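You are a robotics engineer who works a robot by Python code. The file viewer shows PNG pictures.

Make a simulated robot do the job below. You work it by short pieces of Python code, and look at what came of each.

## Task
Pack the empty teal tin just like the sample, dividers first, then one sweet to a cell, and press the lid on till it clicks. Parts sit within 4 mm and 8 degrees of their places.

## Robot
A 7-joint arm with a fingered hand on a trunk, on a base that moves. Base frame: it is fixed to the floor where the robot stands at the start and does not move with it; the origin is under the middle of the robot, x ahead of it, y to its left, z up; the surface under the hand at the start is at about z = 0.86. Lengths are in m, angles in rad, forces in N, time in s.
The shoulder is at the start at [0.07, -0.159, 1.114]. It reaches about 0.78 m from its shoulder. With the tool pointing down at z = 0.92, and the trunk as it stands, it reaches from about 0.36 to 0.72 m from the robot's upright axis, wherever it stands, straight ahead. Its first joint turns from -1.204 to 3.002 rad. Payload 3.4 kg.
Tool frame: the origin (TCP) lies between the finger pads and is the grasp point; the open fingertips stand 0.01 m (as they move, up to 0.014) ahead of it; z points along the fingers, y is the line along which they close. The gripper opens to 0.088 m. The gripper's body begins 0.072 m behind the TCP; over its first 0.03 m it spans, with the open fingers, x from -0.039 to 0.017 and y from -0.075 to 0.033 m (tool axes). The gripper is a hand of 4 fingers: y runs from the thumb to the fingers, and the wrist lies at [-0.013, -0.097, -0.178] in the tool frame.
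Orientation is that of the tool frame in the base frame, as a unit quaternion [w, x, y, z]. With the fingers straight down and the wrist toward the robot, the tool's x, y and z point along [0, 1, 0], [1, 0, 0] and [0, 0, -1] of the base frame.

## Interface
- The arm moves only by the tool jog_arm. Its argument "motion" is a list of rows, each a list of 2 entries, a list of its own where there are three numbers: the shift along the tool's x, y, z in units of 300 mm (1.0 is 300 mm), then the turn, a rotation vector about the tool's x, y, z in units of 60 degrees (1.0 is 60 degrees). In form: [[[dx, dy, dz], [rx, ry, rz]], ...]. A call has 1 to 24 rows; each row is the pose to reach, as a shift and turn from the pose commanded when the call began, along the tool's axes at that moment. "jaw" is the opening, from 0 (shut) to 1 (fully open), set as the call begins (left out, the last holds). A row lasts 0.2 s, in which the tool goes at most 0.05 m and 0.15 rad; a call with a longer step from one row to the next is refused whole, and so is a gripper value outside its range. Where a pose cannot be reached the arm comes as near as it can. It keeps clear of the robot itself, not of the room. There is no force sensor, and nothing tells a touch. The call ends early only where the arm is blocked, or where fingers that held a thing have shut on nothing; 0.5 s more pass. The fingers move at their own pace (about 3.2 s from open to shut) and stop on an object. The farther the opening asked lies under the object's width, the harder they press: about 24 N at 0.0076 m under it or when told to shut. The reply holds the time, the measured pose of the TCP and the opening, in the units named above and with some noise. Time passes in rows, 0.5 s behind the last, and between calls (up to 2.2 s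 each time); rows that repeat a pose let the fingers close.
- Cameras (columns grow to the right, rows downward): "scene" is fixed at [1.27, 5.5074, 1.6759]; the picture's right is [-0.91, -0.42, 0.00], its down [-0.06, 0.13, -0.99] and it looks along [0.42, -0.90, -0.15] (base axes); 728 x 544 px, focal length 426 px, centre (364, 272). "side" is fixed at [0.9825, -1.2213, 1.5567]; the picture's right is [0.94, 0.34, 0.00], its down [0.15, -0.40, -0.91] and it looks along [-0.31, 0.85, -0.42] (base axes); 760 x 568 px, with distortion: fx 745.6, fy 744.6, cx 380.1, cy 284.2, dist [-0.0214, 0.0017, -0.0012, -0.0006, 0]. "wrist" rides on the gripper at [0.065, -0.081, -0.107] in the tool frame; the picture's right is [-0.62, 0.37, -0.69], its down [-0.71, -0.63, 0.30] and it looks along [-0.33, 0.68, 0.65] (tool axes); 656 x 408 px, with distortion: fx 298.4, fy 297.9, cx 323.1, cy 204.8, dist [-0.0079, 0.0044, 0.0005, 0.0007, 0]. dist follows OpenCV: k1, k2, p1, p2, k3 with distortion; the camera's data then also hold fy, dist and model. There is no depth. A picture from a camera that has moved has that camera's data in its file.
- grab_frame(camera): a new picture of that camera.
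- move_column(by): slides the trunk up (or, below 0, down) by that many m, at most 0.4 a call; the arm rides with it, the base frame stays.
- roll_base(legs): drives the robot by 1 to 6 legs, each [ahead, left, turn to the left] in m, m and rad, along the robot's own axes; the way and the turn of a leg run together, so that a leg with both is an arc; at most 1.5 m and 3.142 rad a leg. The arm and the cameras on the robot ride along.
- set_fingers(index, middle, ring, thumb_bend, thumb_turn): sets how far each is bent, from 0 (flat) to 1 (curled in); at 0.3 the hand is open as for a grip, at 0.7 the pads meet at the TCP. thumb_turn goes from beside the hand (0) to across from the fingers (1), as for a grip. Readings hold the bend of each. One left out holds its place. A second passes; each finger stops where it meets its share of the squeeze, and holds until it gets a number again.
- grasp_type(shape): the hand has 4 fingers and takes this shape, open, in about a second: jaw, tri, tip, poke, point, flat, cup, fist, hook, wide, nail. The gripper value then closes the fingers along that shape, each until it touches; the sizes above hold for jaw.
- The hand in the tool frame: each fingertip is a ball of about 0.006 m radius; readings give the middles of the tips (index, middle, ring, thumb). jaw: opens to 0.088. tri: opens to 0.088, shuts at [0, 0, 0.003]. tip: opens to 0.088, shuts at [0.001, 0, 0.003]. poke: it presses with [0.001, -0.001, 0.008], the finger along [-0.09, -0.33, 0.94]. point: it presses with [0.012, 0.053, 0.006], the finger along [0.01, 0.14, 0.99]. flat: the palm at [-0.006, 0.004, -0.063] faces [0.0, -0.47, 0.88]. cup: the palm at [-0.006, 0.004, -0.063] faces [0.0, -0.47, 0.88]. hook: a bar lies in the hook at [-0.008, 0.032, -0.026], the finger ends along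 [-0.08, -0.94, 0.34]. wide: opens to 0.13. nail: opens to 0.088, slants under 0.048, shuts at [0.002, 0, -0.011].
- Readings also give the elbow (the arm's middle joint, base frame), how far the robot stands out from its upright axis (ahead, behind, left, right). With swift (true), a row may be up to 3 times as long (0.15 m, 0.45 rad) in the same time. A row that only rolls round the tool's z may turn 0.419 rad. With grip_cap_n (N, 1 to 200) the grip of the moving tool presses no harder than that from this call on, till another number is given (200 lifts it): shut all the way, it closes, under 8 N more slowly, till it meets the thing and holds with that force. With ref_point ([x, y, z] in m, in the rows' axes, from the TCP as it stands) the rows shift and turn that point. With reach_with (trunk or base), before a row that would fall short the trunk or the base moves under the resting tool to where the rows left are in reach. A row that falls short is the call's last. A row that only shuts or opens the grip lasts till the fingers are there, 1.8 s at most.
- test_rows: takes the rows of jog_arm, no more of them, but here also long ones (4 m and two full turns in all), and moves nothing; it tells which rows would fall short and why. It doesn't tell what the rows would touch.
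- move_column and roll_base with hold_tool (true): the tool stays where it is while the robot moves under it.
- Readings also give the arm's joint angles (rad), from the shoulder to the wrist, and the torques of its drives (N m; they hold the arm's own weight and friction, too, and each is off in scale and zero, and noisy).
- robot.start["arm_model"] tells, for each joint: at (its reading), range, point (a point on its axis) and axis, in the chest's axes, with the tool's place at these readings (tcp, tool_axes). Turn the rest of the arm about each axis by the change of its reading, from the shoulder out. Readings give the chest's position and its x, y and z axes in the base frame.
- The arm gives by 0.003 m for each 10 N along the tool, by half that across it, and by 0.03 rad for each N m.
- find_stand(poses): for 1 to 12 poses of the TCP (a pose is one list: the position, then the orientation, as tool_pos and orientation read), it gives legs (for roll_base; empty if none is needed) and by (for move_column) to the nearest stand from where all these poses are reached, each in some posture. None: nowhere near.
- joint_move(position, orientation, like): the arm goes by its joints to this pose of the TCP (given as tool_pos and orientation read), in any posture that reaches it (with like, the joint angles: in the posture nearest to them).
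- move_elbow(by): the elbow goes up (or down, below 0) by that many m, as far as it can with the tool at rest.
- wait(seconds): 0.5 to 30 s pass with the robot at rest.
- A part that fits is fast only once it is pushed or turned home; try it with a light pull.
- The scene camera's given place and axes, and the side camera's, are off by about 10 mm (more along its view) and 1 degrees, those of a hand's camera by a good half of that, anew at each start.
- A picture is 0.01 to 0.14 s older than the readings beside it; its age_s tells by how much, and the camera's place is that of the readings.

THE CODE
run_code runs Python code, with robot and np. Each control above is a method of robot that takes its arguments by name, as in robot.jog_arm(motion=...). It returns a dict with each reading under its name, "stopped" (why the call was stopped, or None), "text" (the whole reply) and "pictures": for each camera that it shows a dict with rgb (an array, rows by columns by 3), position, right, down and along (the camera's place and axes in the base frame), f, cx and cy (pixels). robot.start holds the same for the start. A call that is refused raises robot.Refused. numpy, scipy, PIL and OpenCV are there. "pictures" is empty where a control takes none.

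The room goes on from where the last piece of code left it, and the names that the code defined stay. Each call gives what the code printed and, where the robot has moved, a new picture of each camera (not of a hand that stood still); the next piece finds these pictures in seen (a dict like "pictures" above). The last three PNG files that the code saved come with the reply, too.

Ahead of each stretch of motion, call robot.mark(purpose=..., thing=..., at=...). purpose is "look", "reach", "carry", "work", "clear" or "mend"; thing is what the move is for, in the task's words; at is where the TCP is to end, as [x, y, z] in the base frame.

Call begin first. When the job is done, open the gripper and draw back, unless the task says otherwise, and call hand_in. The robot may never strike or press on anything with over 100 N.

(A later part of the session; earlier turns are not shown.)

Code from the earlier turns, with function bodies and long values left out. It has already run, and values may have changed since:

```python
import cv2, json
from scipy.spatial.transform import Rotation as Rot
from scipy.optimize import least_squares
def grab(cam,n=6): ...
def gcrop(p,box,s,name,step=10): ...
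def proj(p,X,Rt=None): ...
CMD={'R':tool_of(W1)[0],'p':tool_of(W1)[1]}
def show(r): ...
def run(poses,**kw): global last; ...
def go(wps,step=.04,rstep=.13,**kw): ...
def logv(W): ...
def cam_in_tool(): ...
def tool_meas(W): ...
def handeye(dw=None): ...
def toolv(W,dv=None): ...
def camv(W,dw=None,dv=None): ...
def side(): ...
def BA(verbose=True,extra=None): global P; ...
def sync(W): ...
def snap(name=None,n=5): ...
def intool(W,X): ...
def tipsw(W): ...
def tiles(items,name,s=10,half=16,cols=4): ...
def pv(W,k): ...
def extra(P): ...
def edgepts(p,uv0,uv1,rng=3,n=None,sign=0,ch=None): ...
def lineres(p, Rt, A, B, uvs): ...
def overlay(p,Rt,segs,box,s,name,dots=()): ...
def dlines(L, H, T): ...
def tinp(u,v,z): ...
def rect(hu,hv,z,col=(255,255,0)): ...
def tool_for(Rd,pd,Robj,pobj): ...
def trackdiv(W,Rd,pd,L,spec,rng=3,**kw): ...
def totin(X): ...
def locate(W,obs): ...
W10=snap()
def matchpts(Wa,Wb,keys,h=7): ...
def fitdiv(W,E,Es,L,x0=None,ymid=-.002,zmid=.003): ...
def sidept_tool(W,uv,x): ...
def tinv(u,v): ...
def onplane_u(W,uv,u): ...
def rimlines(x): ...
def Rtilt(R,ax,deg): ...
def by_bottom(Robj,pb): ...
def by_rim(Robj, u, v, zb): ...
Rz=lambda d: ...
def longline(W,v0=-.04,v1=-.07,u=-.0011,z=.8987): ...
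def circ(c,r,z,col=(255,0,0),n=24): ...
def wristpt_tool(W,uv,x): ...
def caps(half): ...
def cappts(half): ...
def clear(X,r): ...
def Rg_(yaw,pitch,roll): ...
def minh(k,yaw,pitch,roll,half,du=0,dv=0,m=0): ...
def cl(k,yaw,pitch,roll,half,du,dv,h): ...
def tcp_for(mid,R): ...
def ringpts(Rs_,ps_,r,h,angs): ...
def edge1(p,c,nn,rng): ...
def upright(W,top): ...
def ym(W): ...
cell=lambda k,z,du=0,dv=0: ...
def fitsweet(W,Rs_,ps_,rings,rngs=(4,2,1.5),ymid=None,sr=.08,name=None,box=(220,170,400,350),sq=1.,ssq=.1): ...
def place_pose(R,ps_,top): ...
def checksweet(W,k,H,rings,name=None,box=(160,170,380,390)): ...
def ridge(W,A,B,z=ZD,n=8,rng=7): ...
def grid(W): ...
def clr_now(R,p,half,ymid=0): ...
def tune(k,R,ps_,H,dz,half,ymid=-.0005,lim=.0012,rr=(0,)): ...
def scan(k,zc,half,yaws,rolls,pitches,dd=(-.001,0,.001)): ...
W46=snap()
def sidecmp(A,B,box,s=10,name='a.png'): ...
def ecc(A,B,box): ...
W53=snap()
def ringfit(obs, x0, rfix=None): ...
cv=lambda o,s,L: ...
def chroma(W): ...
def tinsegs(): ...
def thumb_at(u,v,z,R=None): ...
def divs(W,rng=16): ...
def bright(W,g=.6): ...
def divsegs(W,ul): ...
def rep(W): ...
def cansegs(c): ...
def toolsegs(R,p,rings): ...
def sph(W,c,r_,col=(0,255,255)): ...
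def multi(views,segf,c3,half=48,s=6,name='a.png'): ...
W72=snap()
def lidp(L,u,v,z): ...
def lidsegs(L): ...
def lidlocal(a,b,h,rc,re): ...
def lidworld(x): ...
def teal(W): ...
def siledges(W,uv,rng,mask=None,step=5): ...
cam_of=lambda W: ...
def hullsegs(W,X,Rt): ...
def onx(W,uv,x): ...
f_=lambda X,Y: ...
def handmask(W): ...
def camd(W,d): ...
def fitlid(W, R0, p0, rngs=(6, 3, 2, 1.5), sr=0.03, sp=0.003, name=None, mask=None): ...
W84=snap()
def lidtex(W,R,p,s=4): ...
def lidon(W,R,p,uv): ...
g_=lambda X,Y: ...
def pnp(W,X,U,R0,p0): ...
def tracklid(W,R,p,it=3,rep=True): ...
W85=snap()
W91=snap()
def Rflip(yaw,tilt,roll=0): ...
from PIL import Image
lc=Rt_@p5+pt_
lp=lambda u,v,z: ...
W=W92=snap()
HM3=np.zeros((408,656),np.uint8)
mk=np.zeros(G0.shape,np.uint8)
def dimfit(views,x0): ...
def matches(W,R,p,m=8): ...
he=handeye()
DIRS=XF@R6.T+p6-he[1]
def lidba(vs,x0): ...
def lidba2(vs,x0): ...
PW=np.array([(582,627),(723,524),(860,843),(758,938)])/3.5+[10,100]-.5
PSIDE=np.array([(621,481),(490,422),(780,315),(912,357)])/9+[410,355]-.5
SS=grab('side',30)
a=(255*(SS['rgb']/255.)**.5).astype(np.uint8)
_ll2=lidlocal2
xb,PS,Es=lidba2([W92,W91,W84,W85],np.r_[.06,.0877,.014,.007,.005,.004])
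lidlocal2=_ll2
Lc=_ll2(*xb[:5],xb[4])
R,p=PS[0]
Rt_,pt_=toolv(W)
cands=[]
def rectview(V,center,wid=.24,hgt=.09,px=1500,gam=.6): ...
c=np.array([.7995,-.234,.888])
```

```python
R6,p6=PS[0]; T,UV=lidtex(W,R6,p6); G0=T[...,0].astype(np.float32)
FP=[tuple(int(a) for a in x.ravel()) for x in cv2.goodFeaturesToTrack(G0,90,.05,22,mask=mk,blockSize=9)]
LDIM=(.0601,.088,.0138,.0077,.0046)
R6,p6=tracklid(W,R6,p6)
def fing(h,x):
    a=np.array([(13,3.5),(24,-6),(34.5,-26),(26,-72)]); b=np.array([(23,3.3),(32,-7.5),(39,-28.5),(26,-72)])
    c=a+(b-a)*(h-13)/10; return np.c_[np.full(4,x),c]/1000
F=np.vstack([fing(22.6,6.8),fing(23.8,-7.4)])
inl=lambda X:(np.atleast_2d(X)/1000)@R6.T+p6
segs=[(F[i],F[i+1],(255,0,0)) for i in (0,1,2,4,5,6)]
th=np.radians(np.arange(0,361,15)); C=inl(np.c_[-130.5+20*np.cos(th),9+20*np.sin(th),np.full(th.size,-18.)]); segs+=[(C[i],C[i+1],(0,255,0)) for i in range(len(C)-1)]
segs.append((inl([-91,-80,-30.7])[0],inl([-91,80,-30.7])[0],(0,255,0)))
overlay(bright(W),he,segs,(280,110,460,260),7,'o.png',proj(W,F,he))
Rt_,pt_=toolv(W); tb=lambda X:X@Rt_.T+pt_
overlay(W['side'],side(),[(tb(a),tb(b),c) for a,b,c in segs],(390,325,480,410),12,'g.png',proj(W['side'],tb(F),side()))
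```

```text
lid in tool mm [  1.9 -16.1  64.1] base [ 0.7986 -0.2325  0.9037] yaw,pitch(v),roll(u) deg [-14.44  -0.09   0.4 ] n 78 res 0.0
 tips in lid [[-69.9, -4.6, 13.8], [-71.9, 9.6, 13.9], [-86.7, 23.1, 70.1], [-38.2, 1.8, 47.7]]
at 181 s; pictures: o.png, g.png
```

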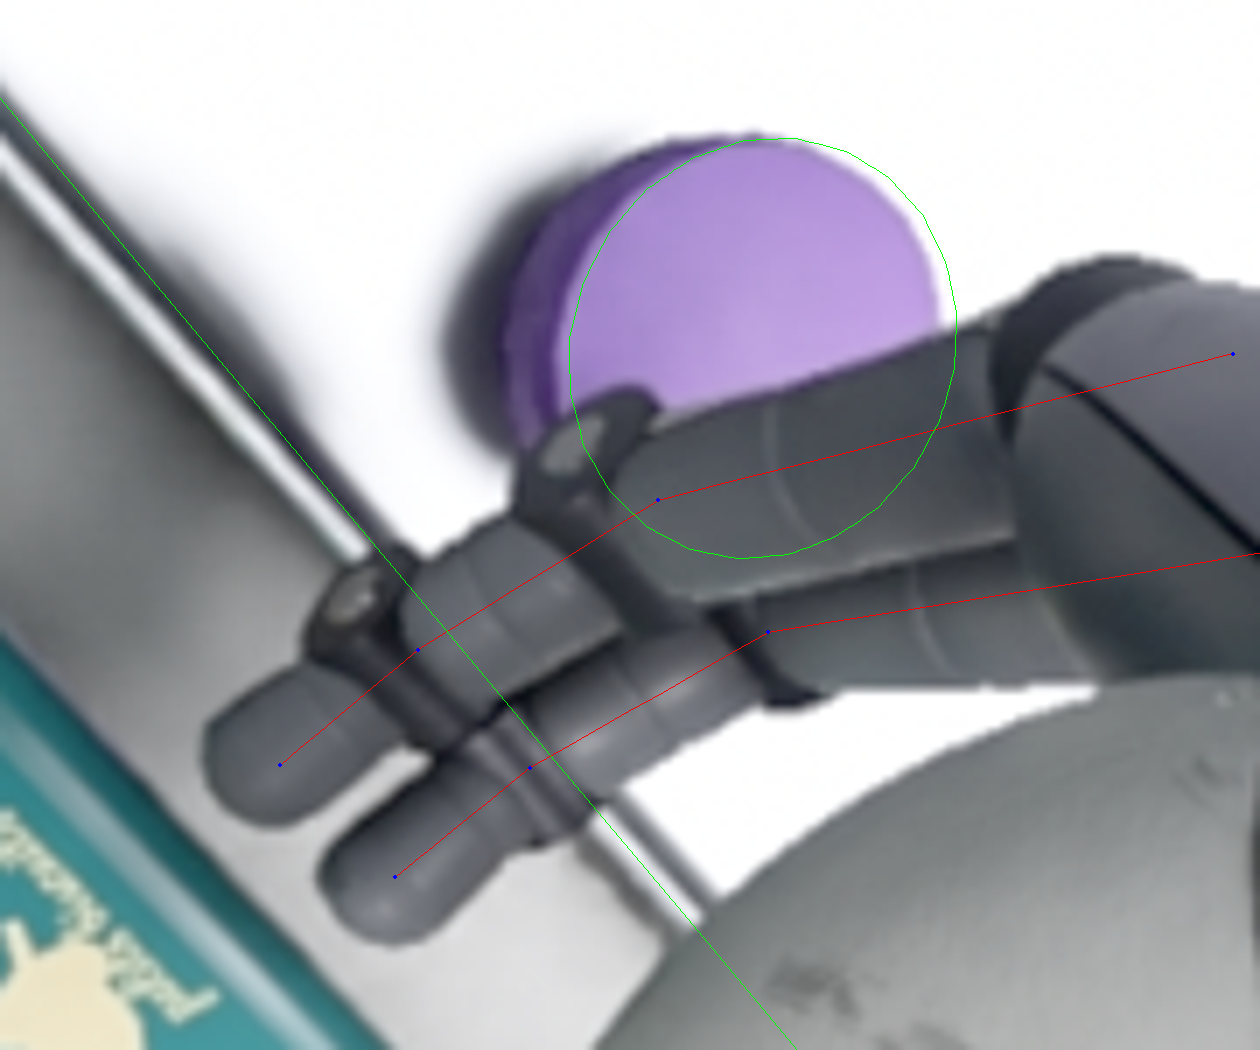

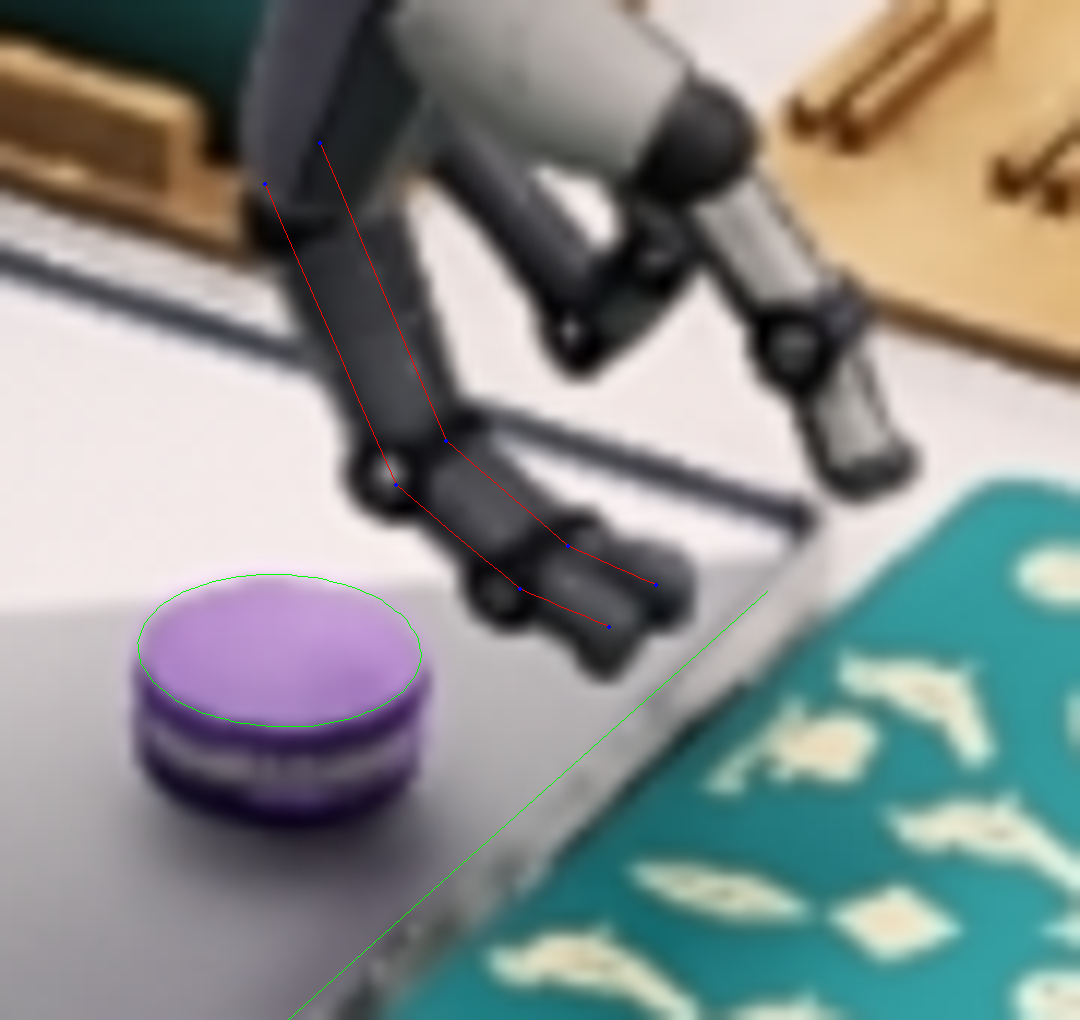

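```python
lcc=CMD['p']+CMD['R']@p6; lcc[2]=.9033; YL=-14.45; RLid=Rot.from_euler('z',YL,degrees=True).as_matrix(); print(lcc)
def ballpose(u,z,tilt,half,v=0):
    R=Rflip(YL,tilt); return (lcc+RLid@np.array([u,v,z])/1000-R@np.array([-.2,half,3.5])/1000,R)
wps=[ballpose(-69.5,0,44,21.5),ballpose(-68.8,-12,44,21),ballpose(-67,-18.5,43,21),ballpose(-64.5,-21.3,41.5,21),ballpose(-62,-22,40,21)]
robot.mark(purpose='reach',thing='lid',at=wps[-1][0].round(4).tolist())
r=run(wps,jaw=.35)
def look(box=(340,290,560,460)):
    global W
    W=snap(); Image.fromarray(bright(W)['rgb']).resize((1312,816),Image.BICUBIC).save('w.png'); gcrop(W['side'],box,5.5,'s.png',step=20); return W
def predict(Wold,Wnew):
    R,p=Wold['lid']; A,a=toolv(Wold); B,b=toolv(Wnew); return B.T@A@R,B.T@(A@p+a-b)
W93=look(); R6,p6=tracklid(W,*predict(W92,W))
```

```text
[ 0.7988 -0.2336  0.9033]
t 182.6 stopped None pos [0.749, -0.2198, 0.8998] err mm [-0.2  1.2  0.2] rot err deg [0.14 0.14 0.16] w 0.0297
  q [1.787, 0.812, 1.107, 1.211, -1.454, -1.155, -2.517] tau [13.65, -2.04, 4.55, -2.13, -0.17, 0.19, 0.04] chest [0.1221, 0.0873, 1.114]
  tips [[0.006, 0.0224, 0.0028], [-0.0078, 0.0222, 0.0035], [-0.0216, -0.0068, -0.0465], [-0.0006, -0.0221, 0.0027]] bend [0.56, 0.55, 0.95, 0.57, 1.0]
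tool [ 0.7488 -0.2209  0.9006] err mm [-0.4  0.1  0.9] rot [0.09 0.07 0.17]
lid in tool mm [ -0.2 -36.6  37.7] base [ 0.7996 -0.2336  0.9043] yaw,pitch(v),roll(u) deg [-14.42  -0.05   0.35] n 55 res 0.05
 tips in lid [[-64.6, -6.5, -22.6], [-64.0, 7.3, -22.9], [-83.6, 21.3, 31.4], [-36.0, 0.3, 11.5]]
at 183 s; pictures: scene, wrist, side, w.png, s.png
```

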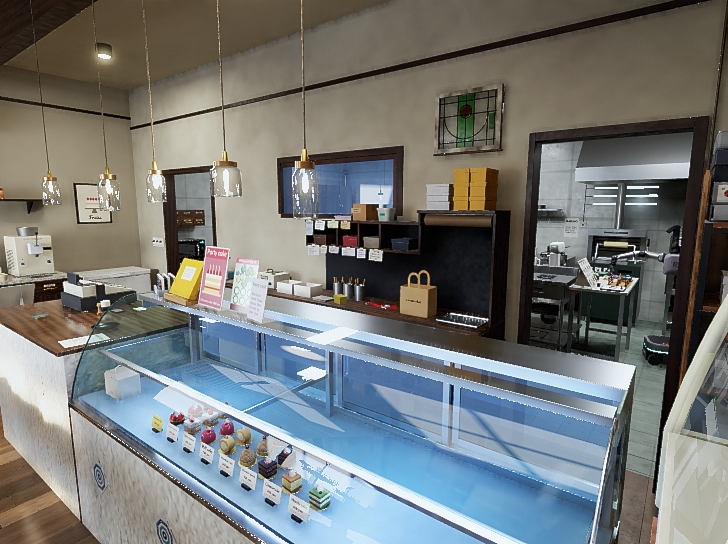

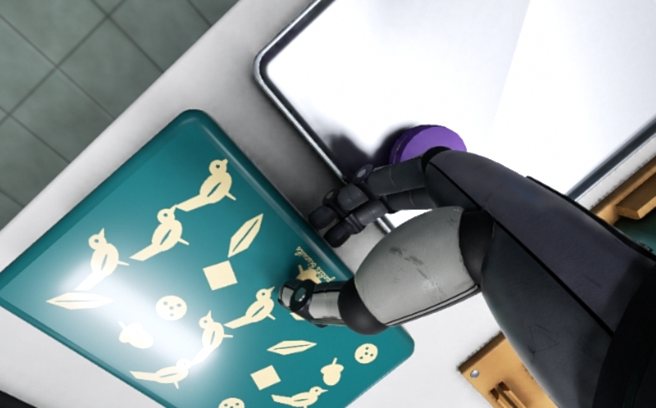

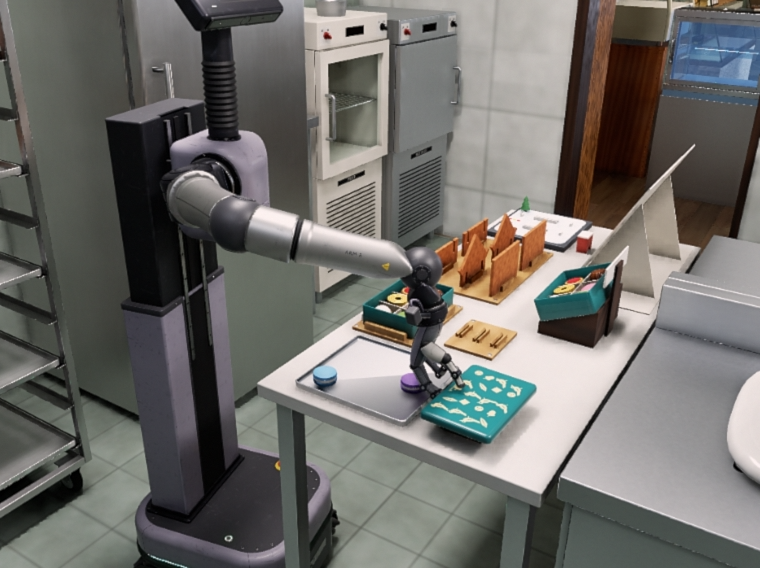

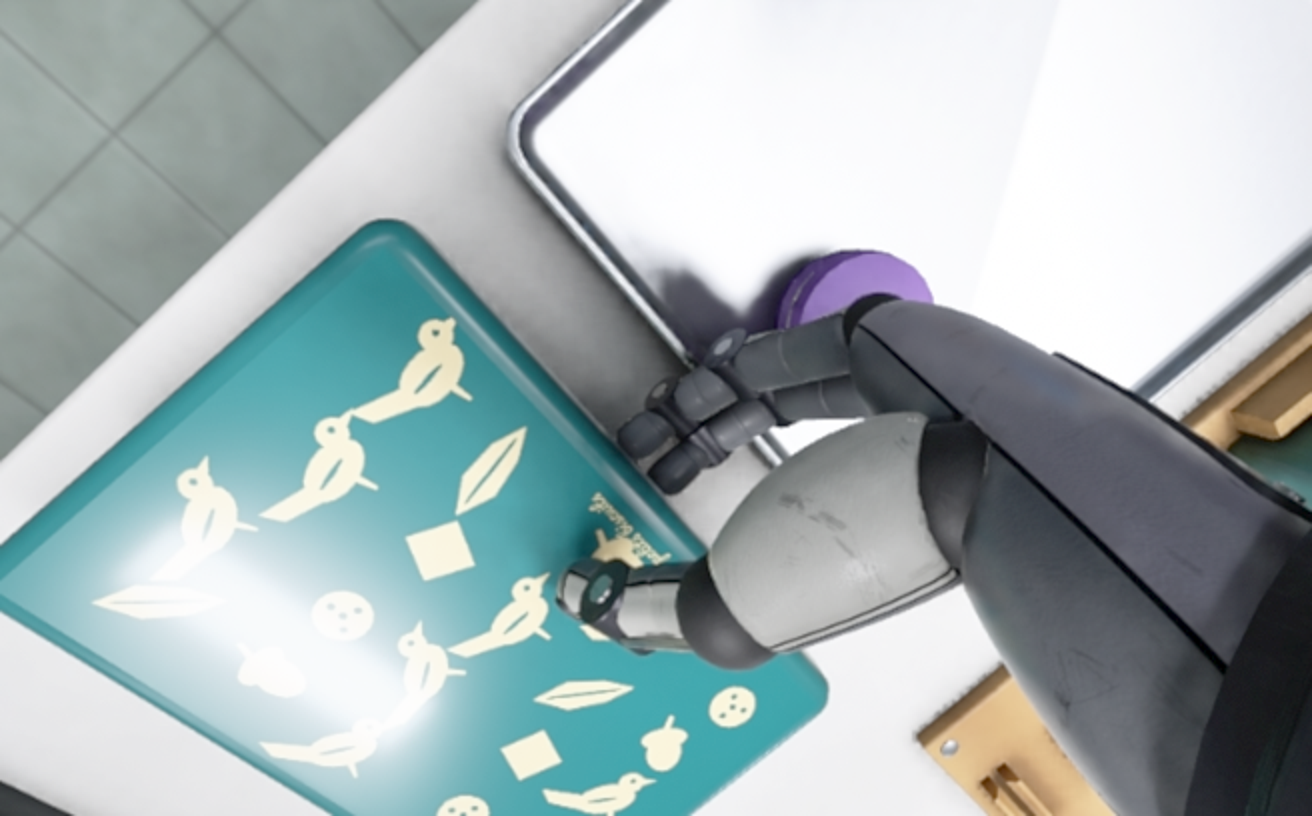

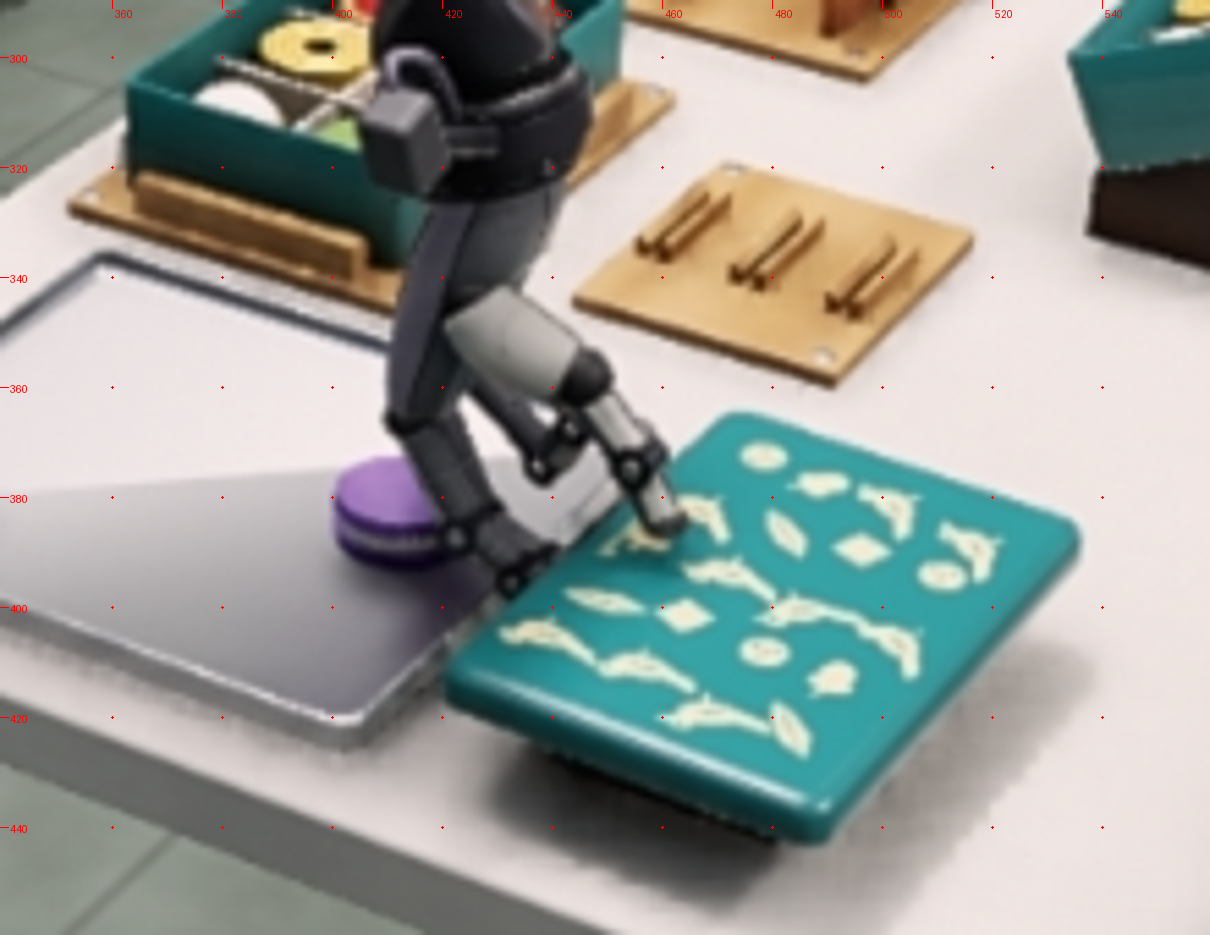

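```python
lcc=CMD['p']+CMD['R']@p6; print(lcc)
def ballpose(u,z,tilt,half,v=0):
    R=Rflip(YL,tilt); return (lcc+RLid@np.array([u,v,z])/1000-R@np.array([-.6,half,3.2])/1000,R)
print((CMD['p']+CMD['R']@np.array([-.6,22.3,3.2])/1000-lcc)@RLid*1000)
wps=[ballpose(-61.2,-22,39.5,22.3),ballpose(-60.8,-19.5,38,22.3),ballpose(-61.4,-15.5,35,22.3),ballpose(-62,-11.5,31.5,22.3),ballpose(-62.3,-7.5,28,22.3),ballpose(-62.5,-4,24,22.3)]
robot.mark(purpose='reach',thing='lid',at=wps[-1][0].round(4).tolist())
r=run(wps)
W94=look()
R,p=predict(W93,W); piv=np.array([.028,0,-.002]); Ry=Rot.from_euler('y',10,degrees=True).as_matrix()
R6,p6=tracklid(W,R@Ry,p+R@(piv-Ry@piv))
```

```text
[ 0.8    -0.2339  0.9034]
[-64.2338   0.3749 -22.9483]
t 184.3 stopped None pos [0.745, -0.2206, 0.9202] err mm [-0.3 -0.2 -0.9] rot err deg [0.13 0.08 0.09] w 0.0297
  q [1.888, 0.958, 1.016, 1.534, -1.789, -0.946, -2.21] tau [12.51, -2.24, 5.04, -2.17, -0.31, 0.31, 0.03] chest [0.122, 0.0873, 1.114]
  tips [[0.006, 0.0224, 0.0028], [-0.0071, 0.0217, 0.0041], [-0.0216, -0.0068, -0.0465], [-0.0006, -0.0221, 0.0027]] bend [0.56, 0.55, 0.95, 0.57, 1.0]
tool [ 0.7452 -0.2206  0.9206] err mm [-0.1 -0.2 -0.5] rot [0.06 0.02 0.1 ]
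lid in tool mm [ -1.2 -11.5  56.2] base [ 0.7997 -0.2333  0.9082] yaw,pitch(v),roll(u) deg [-14.45   9.47  -0.06] n 72 res 0.06
 tips in lid [[-60.2, -7.3, -19.4], [-58.8, 5.8, -19.0], [-100.6, 20.1, 21.3], [-49.1, -0.8, 23.7]]
at 184 s; pictures: scene, wrist, side, w.png, s.png
```

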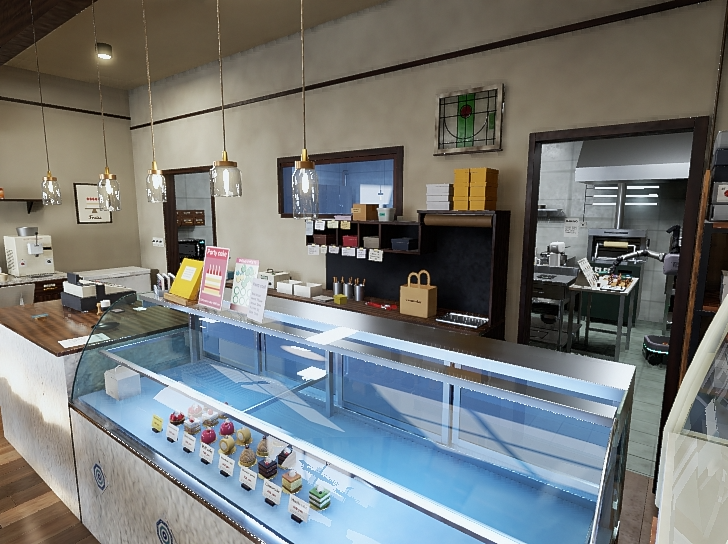

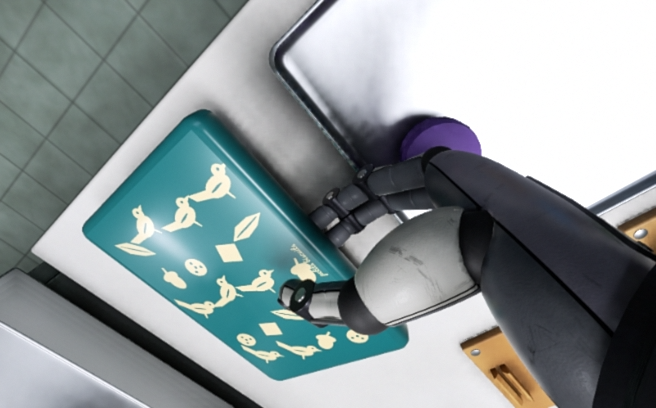

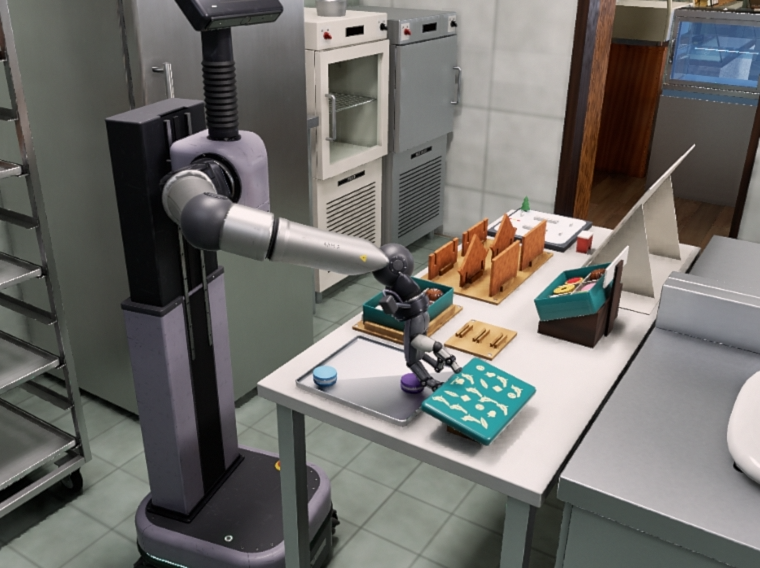

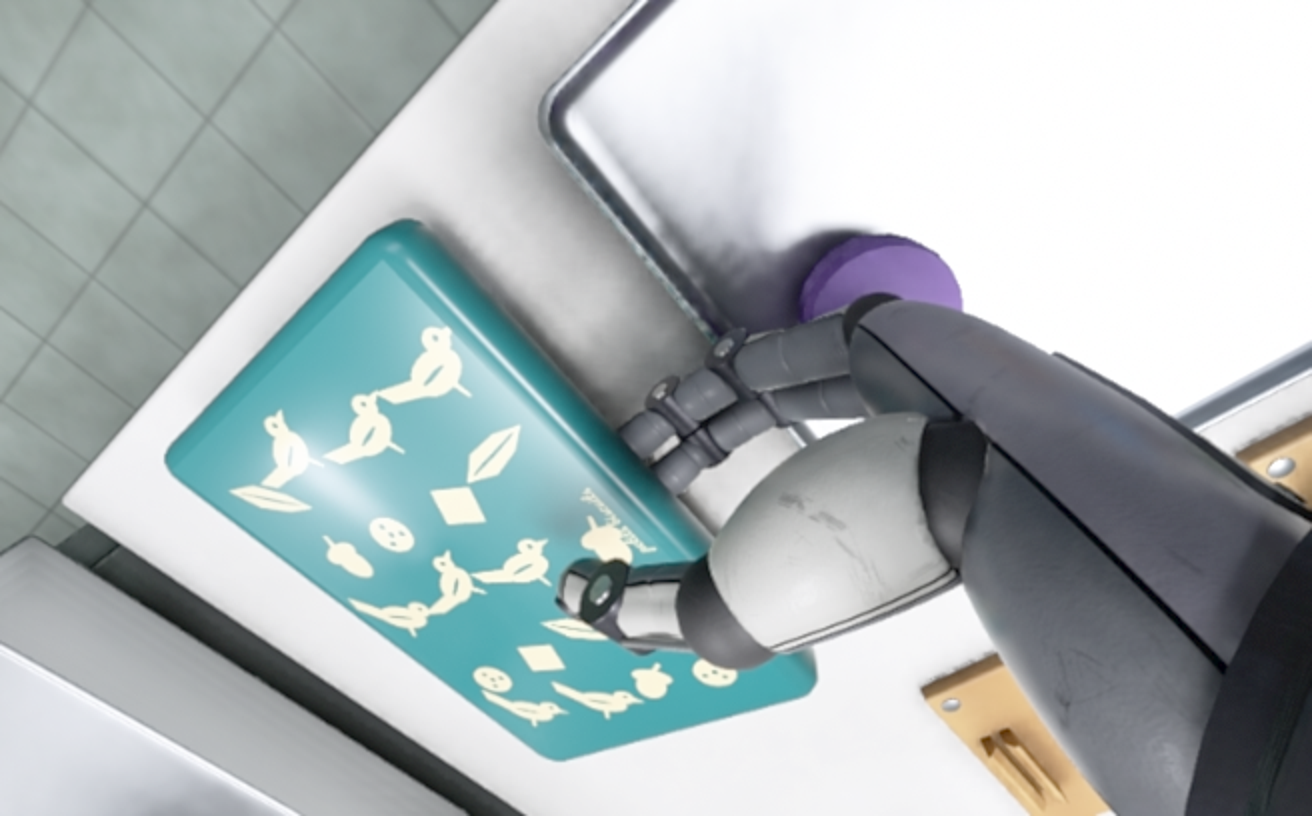

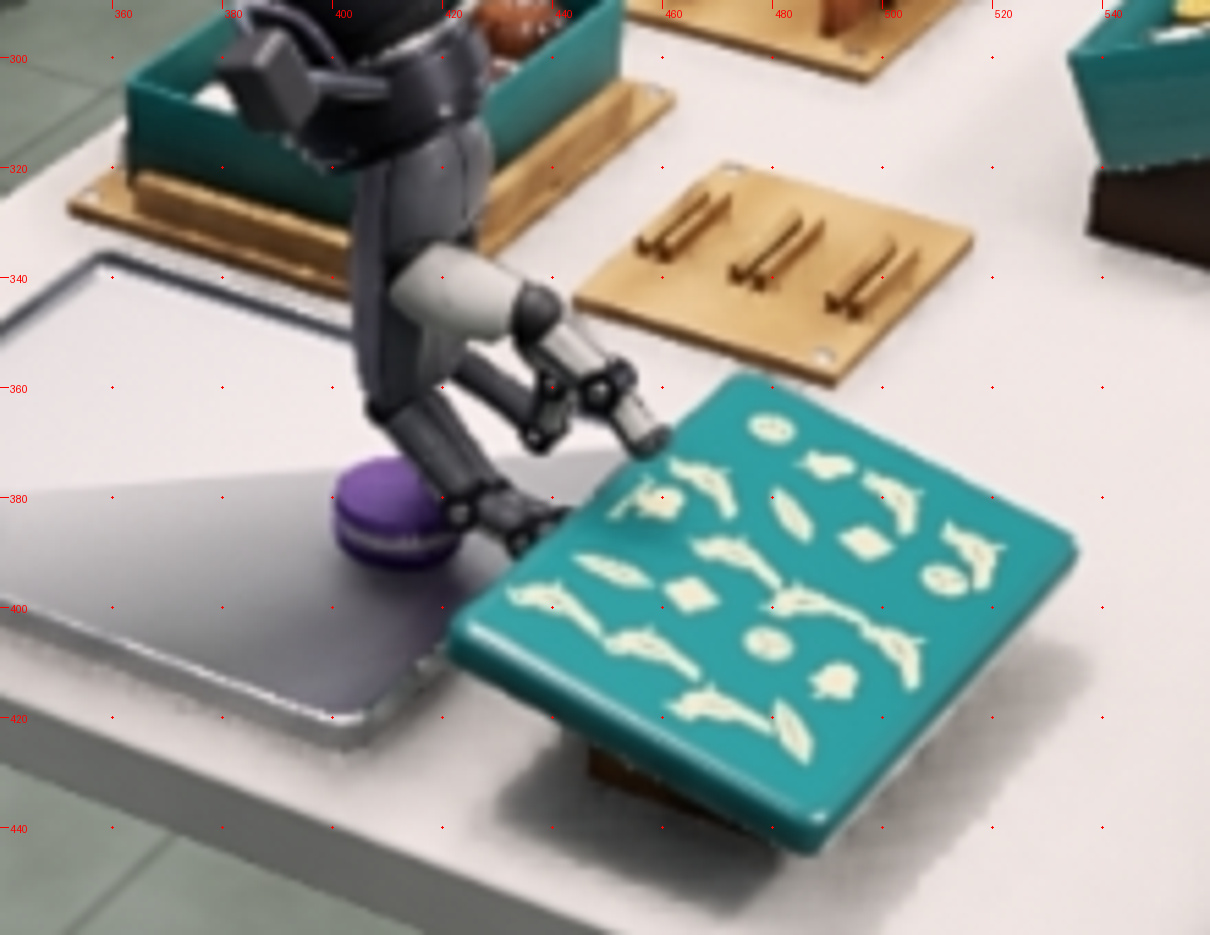

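```python
Rw=CMD['R']@R6; p0_=CMD['p'].copy(); Rg2=Rflip(YL,23.2); pg=p0_-Rw[:,0]*.0035
robot.mark(purpose='reach',thing='lid',at=pg.round(4).tolist())
r=run([((p0_+pg)/2,Rflip(YL,23.6))]+[(pg,Rg2)]*4,jaw=0,grip_cap_n=18)
W95=look()
R,p=predict(W94,W); Ry=Rot.from_euler('y',6,degrees=True).as_matrix()
R6,p6=tracklid(W,R@Ry,p+R@(piv-Ry@piv))
```

```text
t 185.8 stopped None pos [0.7441, -0.2199, 0.9221] err mm [ 2.2 -0.4  0.4] rot err deg [ 0.15 -0.01  0.05] w 0.0078
  q [1.897, 0.97, 1.011, 1.562, -1.819, -0.941, -2.182] tau [10.8, -2.38, 4.72, -1.54, 0.08, -0.01, 0.0] chest [0.122, 0.0874, 1.1141]
  tips [[0.0075, 0.0101, 0.0034], [-0.007, 0.0088, 0.0022], [-0.0217, -0.0062, -0.0489], [-0.0009, -0.0086, 0.0026]] bend [0.66, 0.67, 0.97, 0.66, 1.0]
tool [ 0.7437 -0.2194  0.9223] err mm [1.7 0.1 0.6] rot [ 0.13 -0.08  0.08]
lid in tool mm [ -1.4 -13.1  56.9] base [ 0.7997 -0.2323  0.9119] yaw,pitch(v),roll(u) deg [-14.26  15.05  -0.15] n 70 res 0.08
 tips in lid [[-56.2, -8.8, -15.5], [-57.2, 5.7, -13.9], [-105.7, 20.3, 8.2], [-54.4, -0.5, 3.2]]
at 186 s; pictures: scene, wrist, side, w.png, s.png
```

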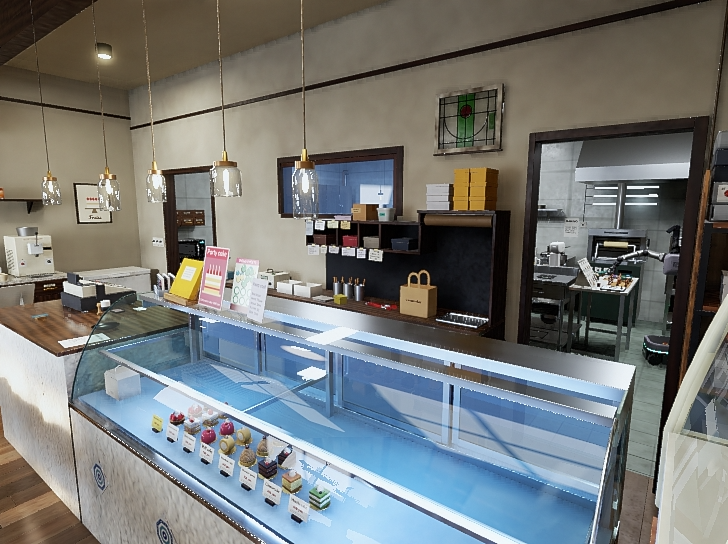

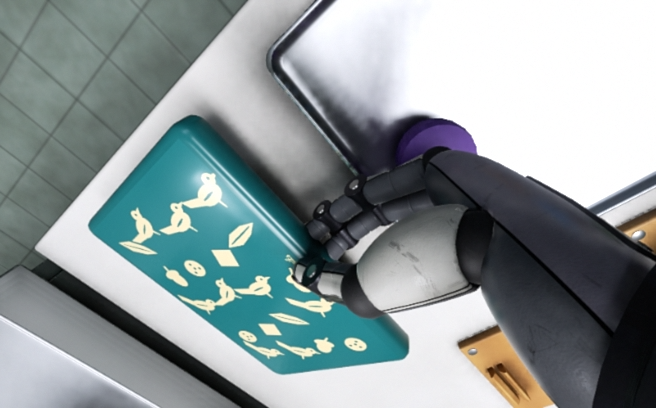

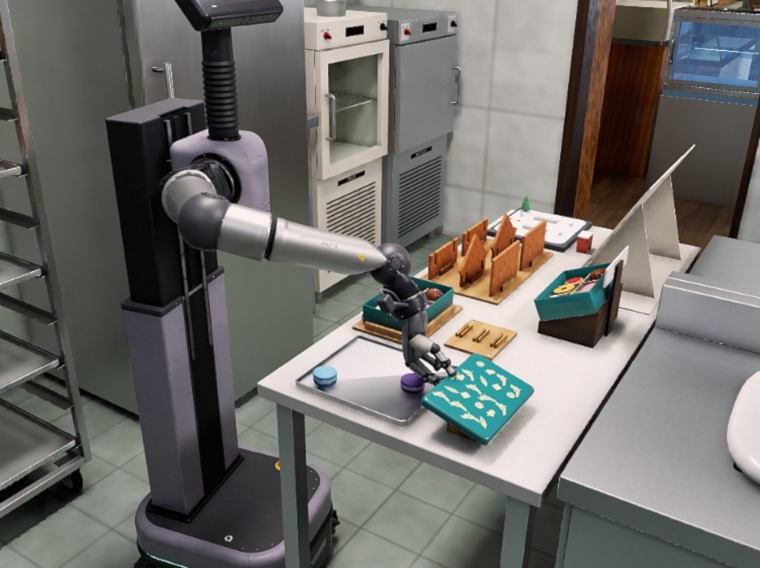

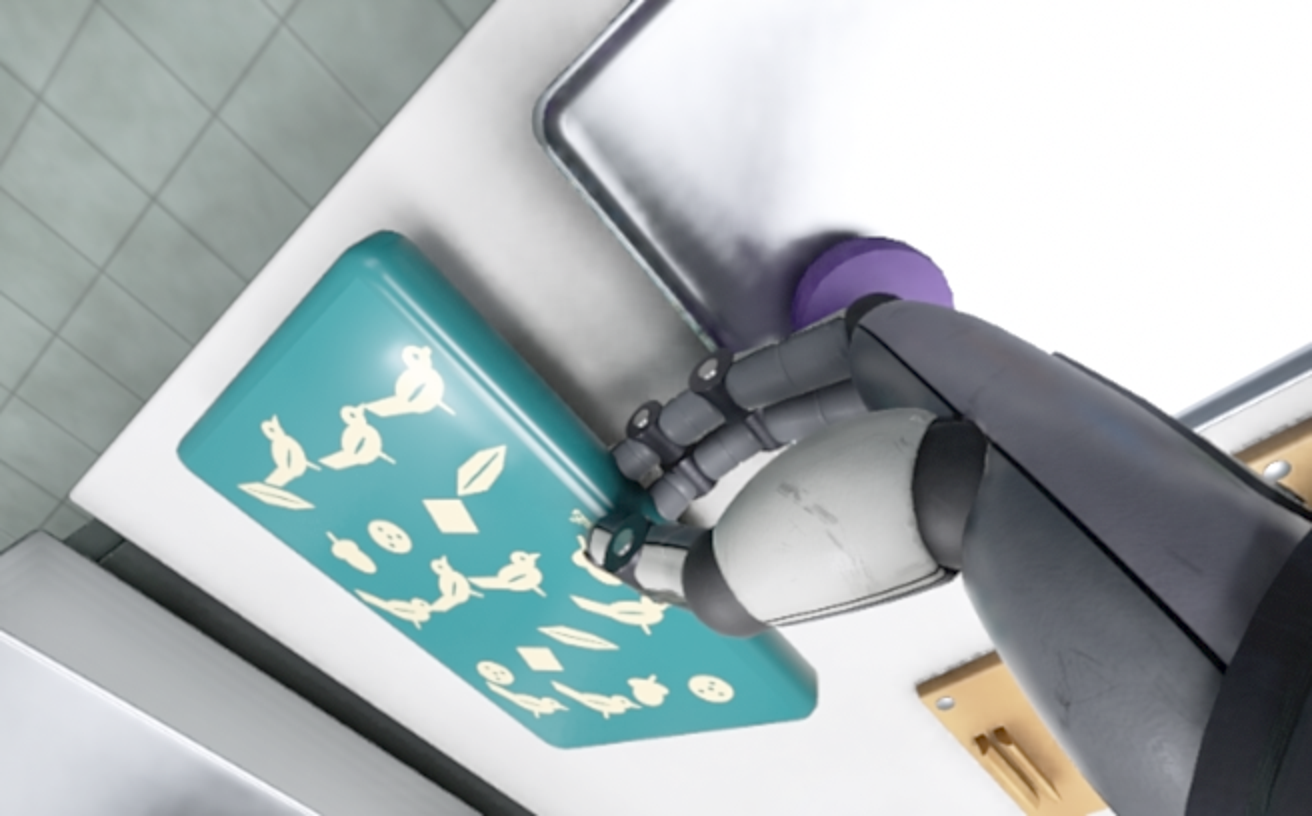

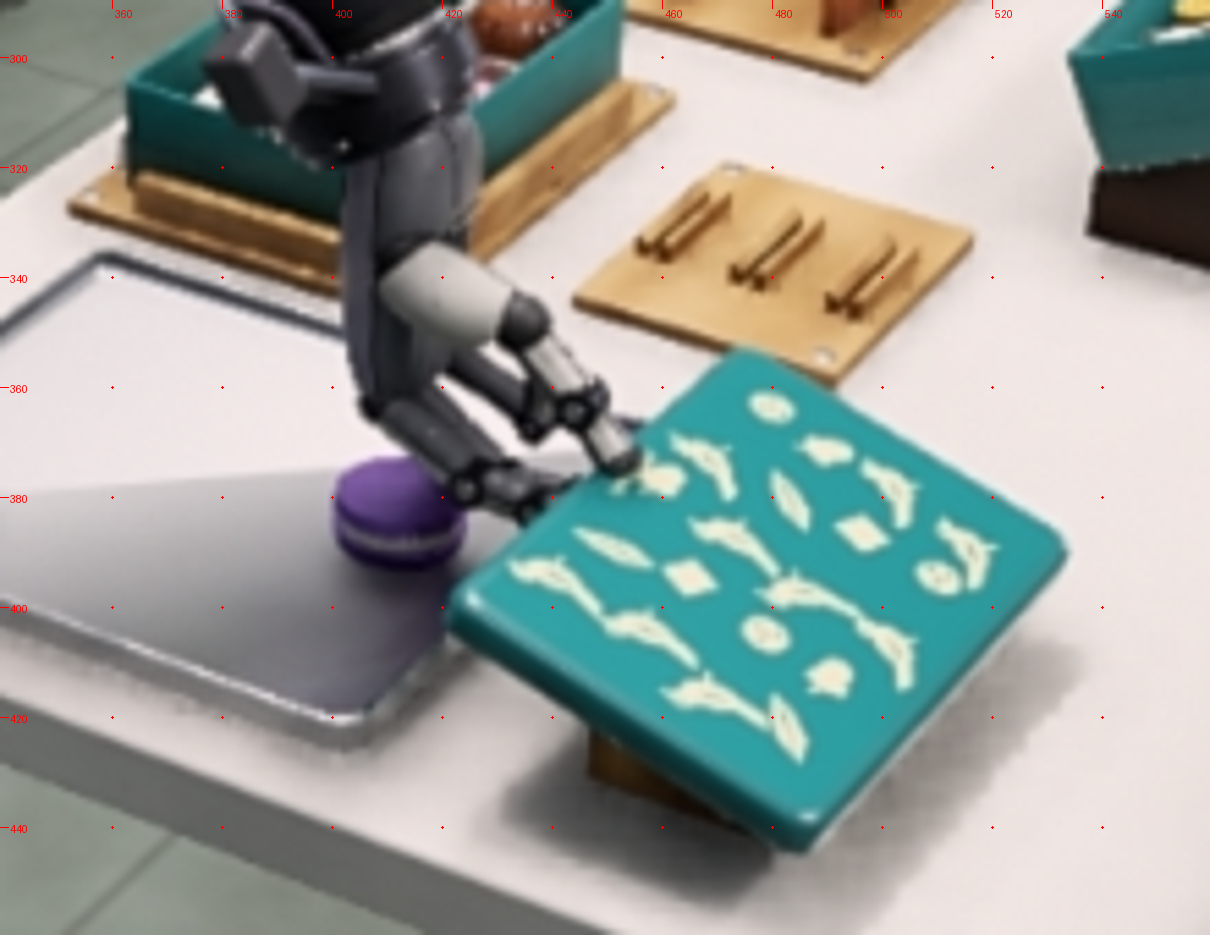

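```python
pl=pg+np.array([0,0,.020])
robot.mark(purpose='carry',thing='lid',at=pl.round(4).tolist())
r=go([(pl,Rflip(YL,16))],step=.005)
W96=look()
try: R6,p6=tracklid(W,R6,p6)
except Exception as e: print(e)
```

```text
t 187.2 stopped None pos [0.7409, -0.2204, 0.9425] err mm [-1.  -0.9  0.8] rot err deg [-0.01 -0.07  0.01] w 0.0075
  q [1.941, 1.023, 0.988, 1.67, -1.997, -0.909, -2.044] tau [10.94, -2.34, 4.92, -1.65, -0.08, 0.09, 0.07] chest [0.122, 0.0873, 1.114]
  tips [[0.0061, 0.0065, 0.0018], [-0.0088, 0.0056, 0.0021], [-0.0208, -0.0046, -0.0545], [-0.0002, -0.0072, 0.0007]] bend [0.7, 0.71, 1.0, 0.67, 1.0]
tool [ 0.741  -0.2202  0.9432] err mm [-0.9 -0.7  1.5] rot [-0.11 -0.05  0.01]
lid in tool mm [ -0.7 -12.2  56.9] base [ 0.7974 -0.2341  0.9393] yaw,pitch(v),roll(u) deg [-14.13   7.55  -0.51] n 1 res 0.0
 tips in lid [[-57.3, -6.4, -10.5], [-56.7, 8.5, -9.5], [-111.2, 20.7, 8.9], [-56.3, -0.2, 3.3]]
at 187 s; pictures: scene, wrist, side, w.png, s.png
```

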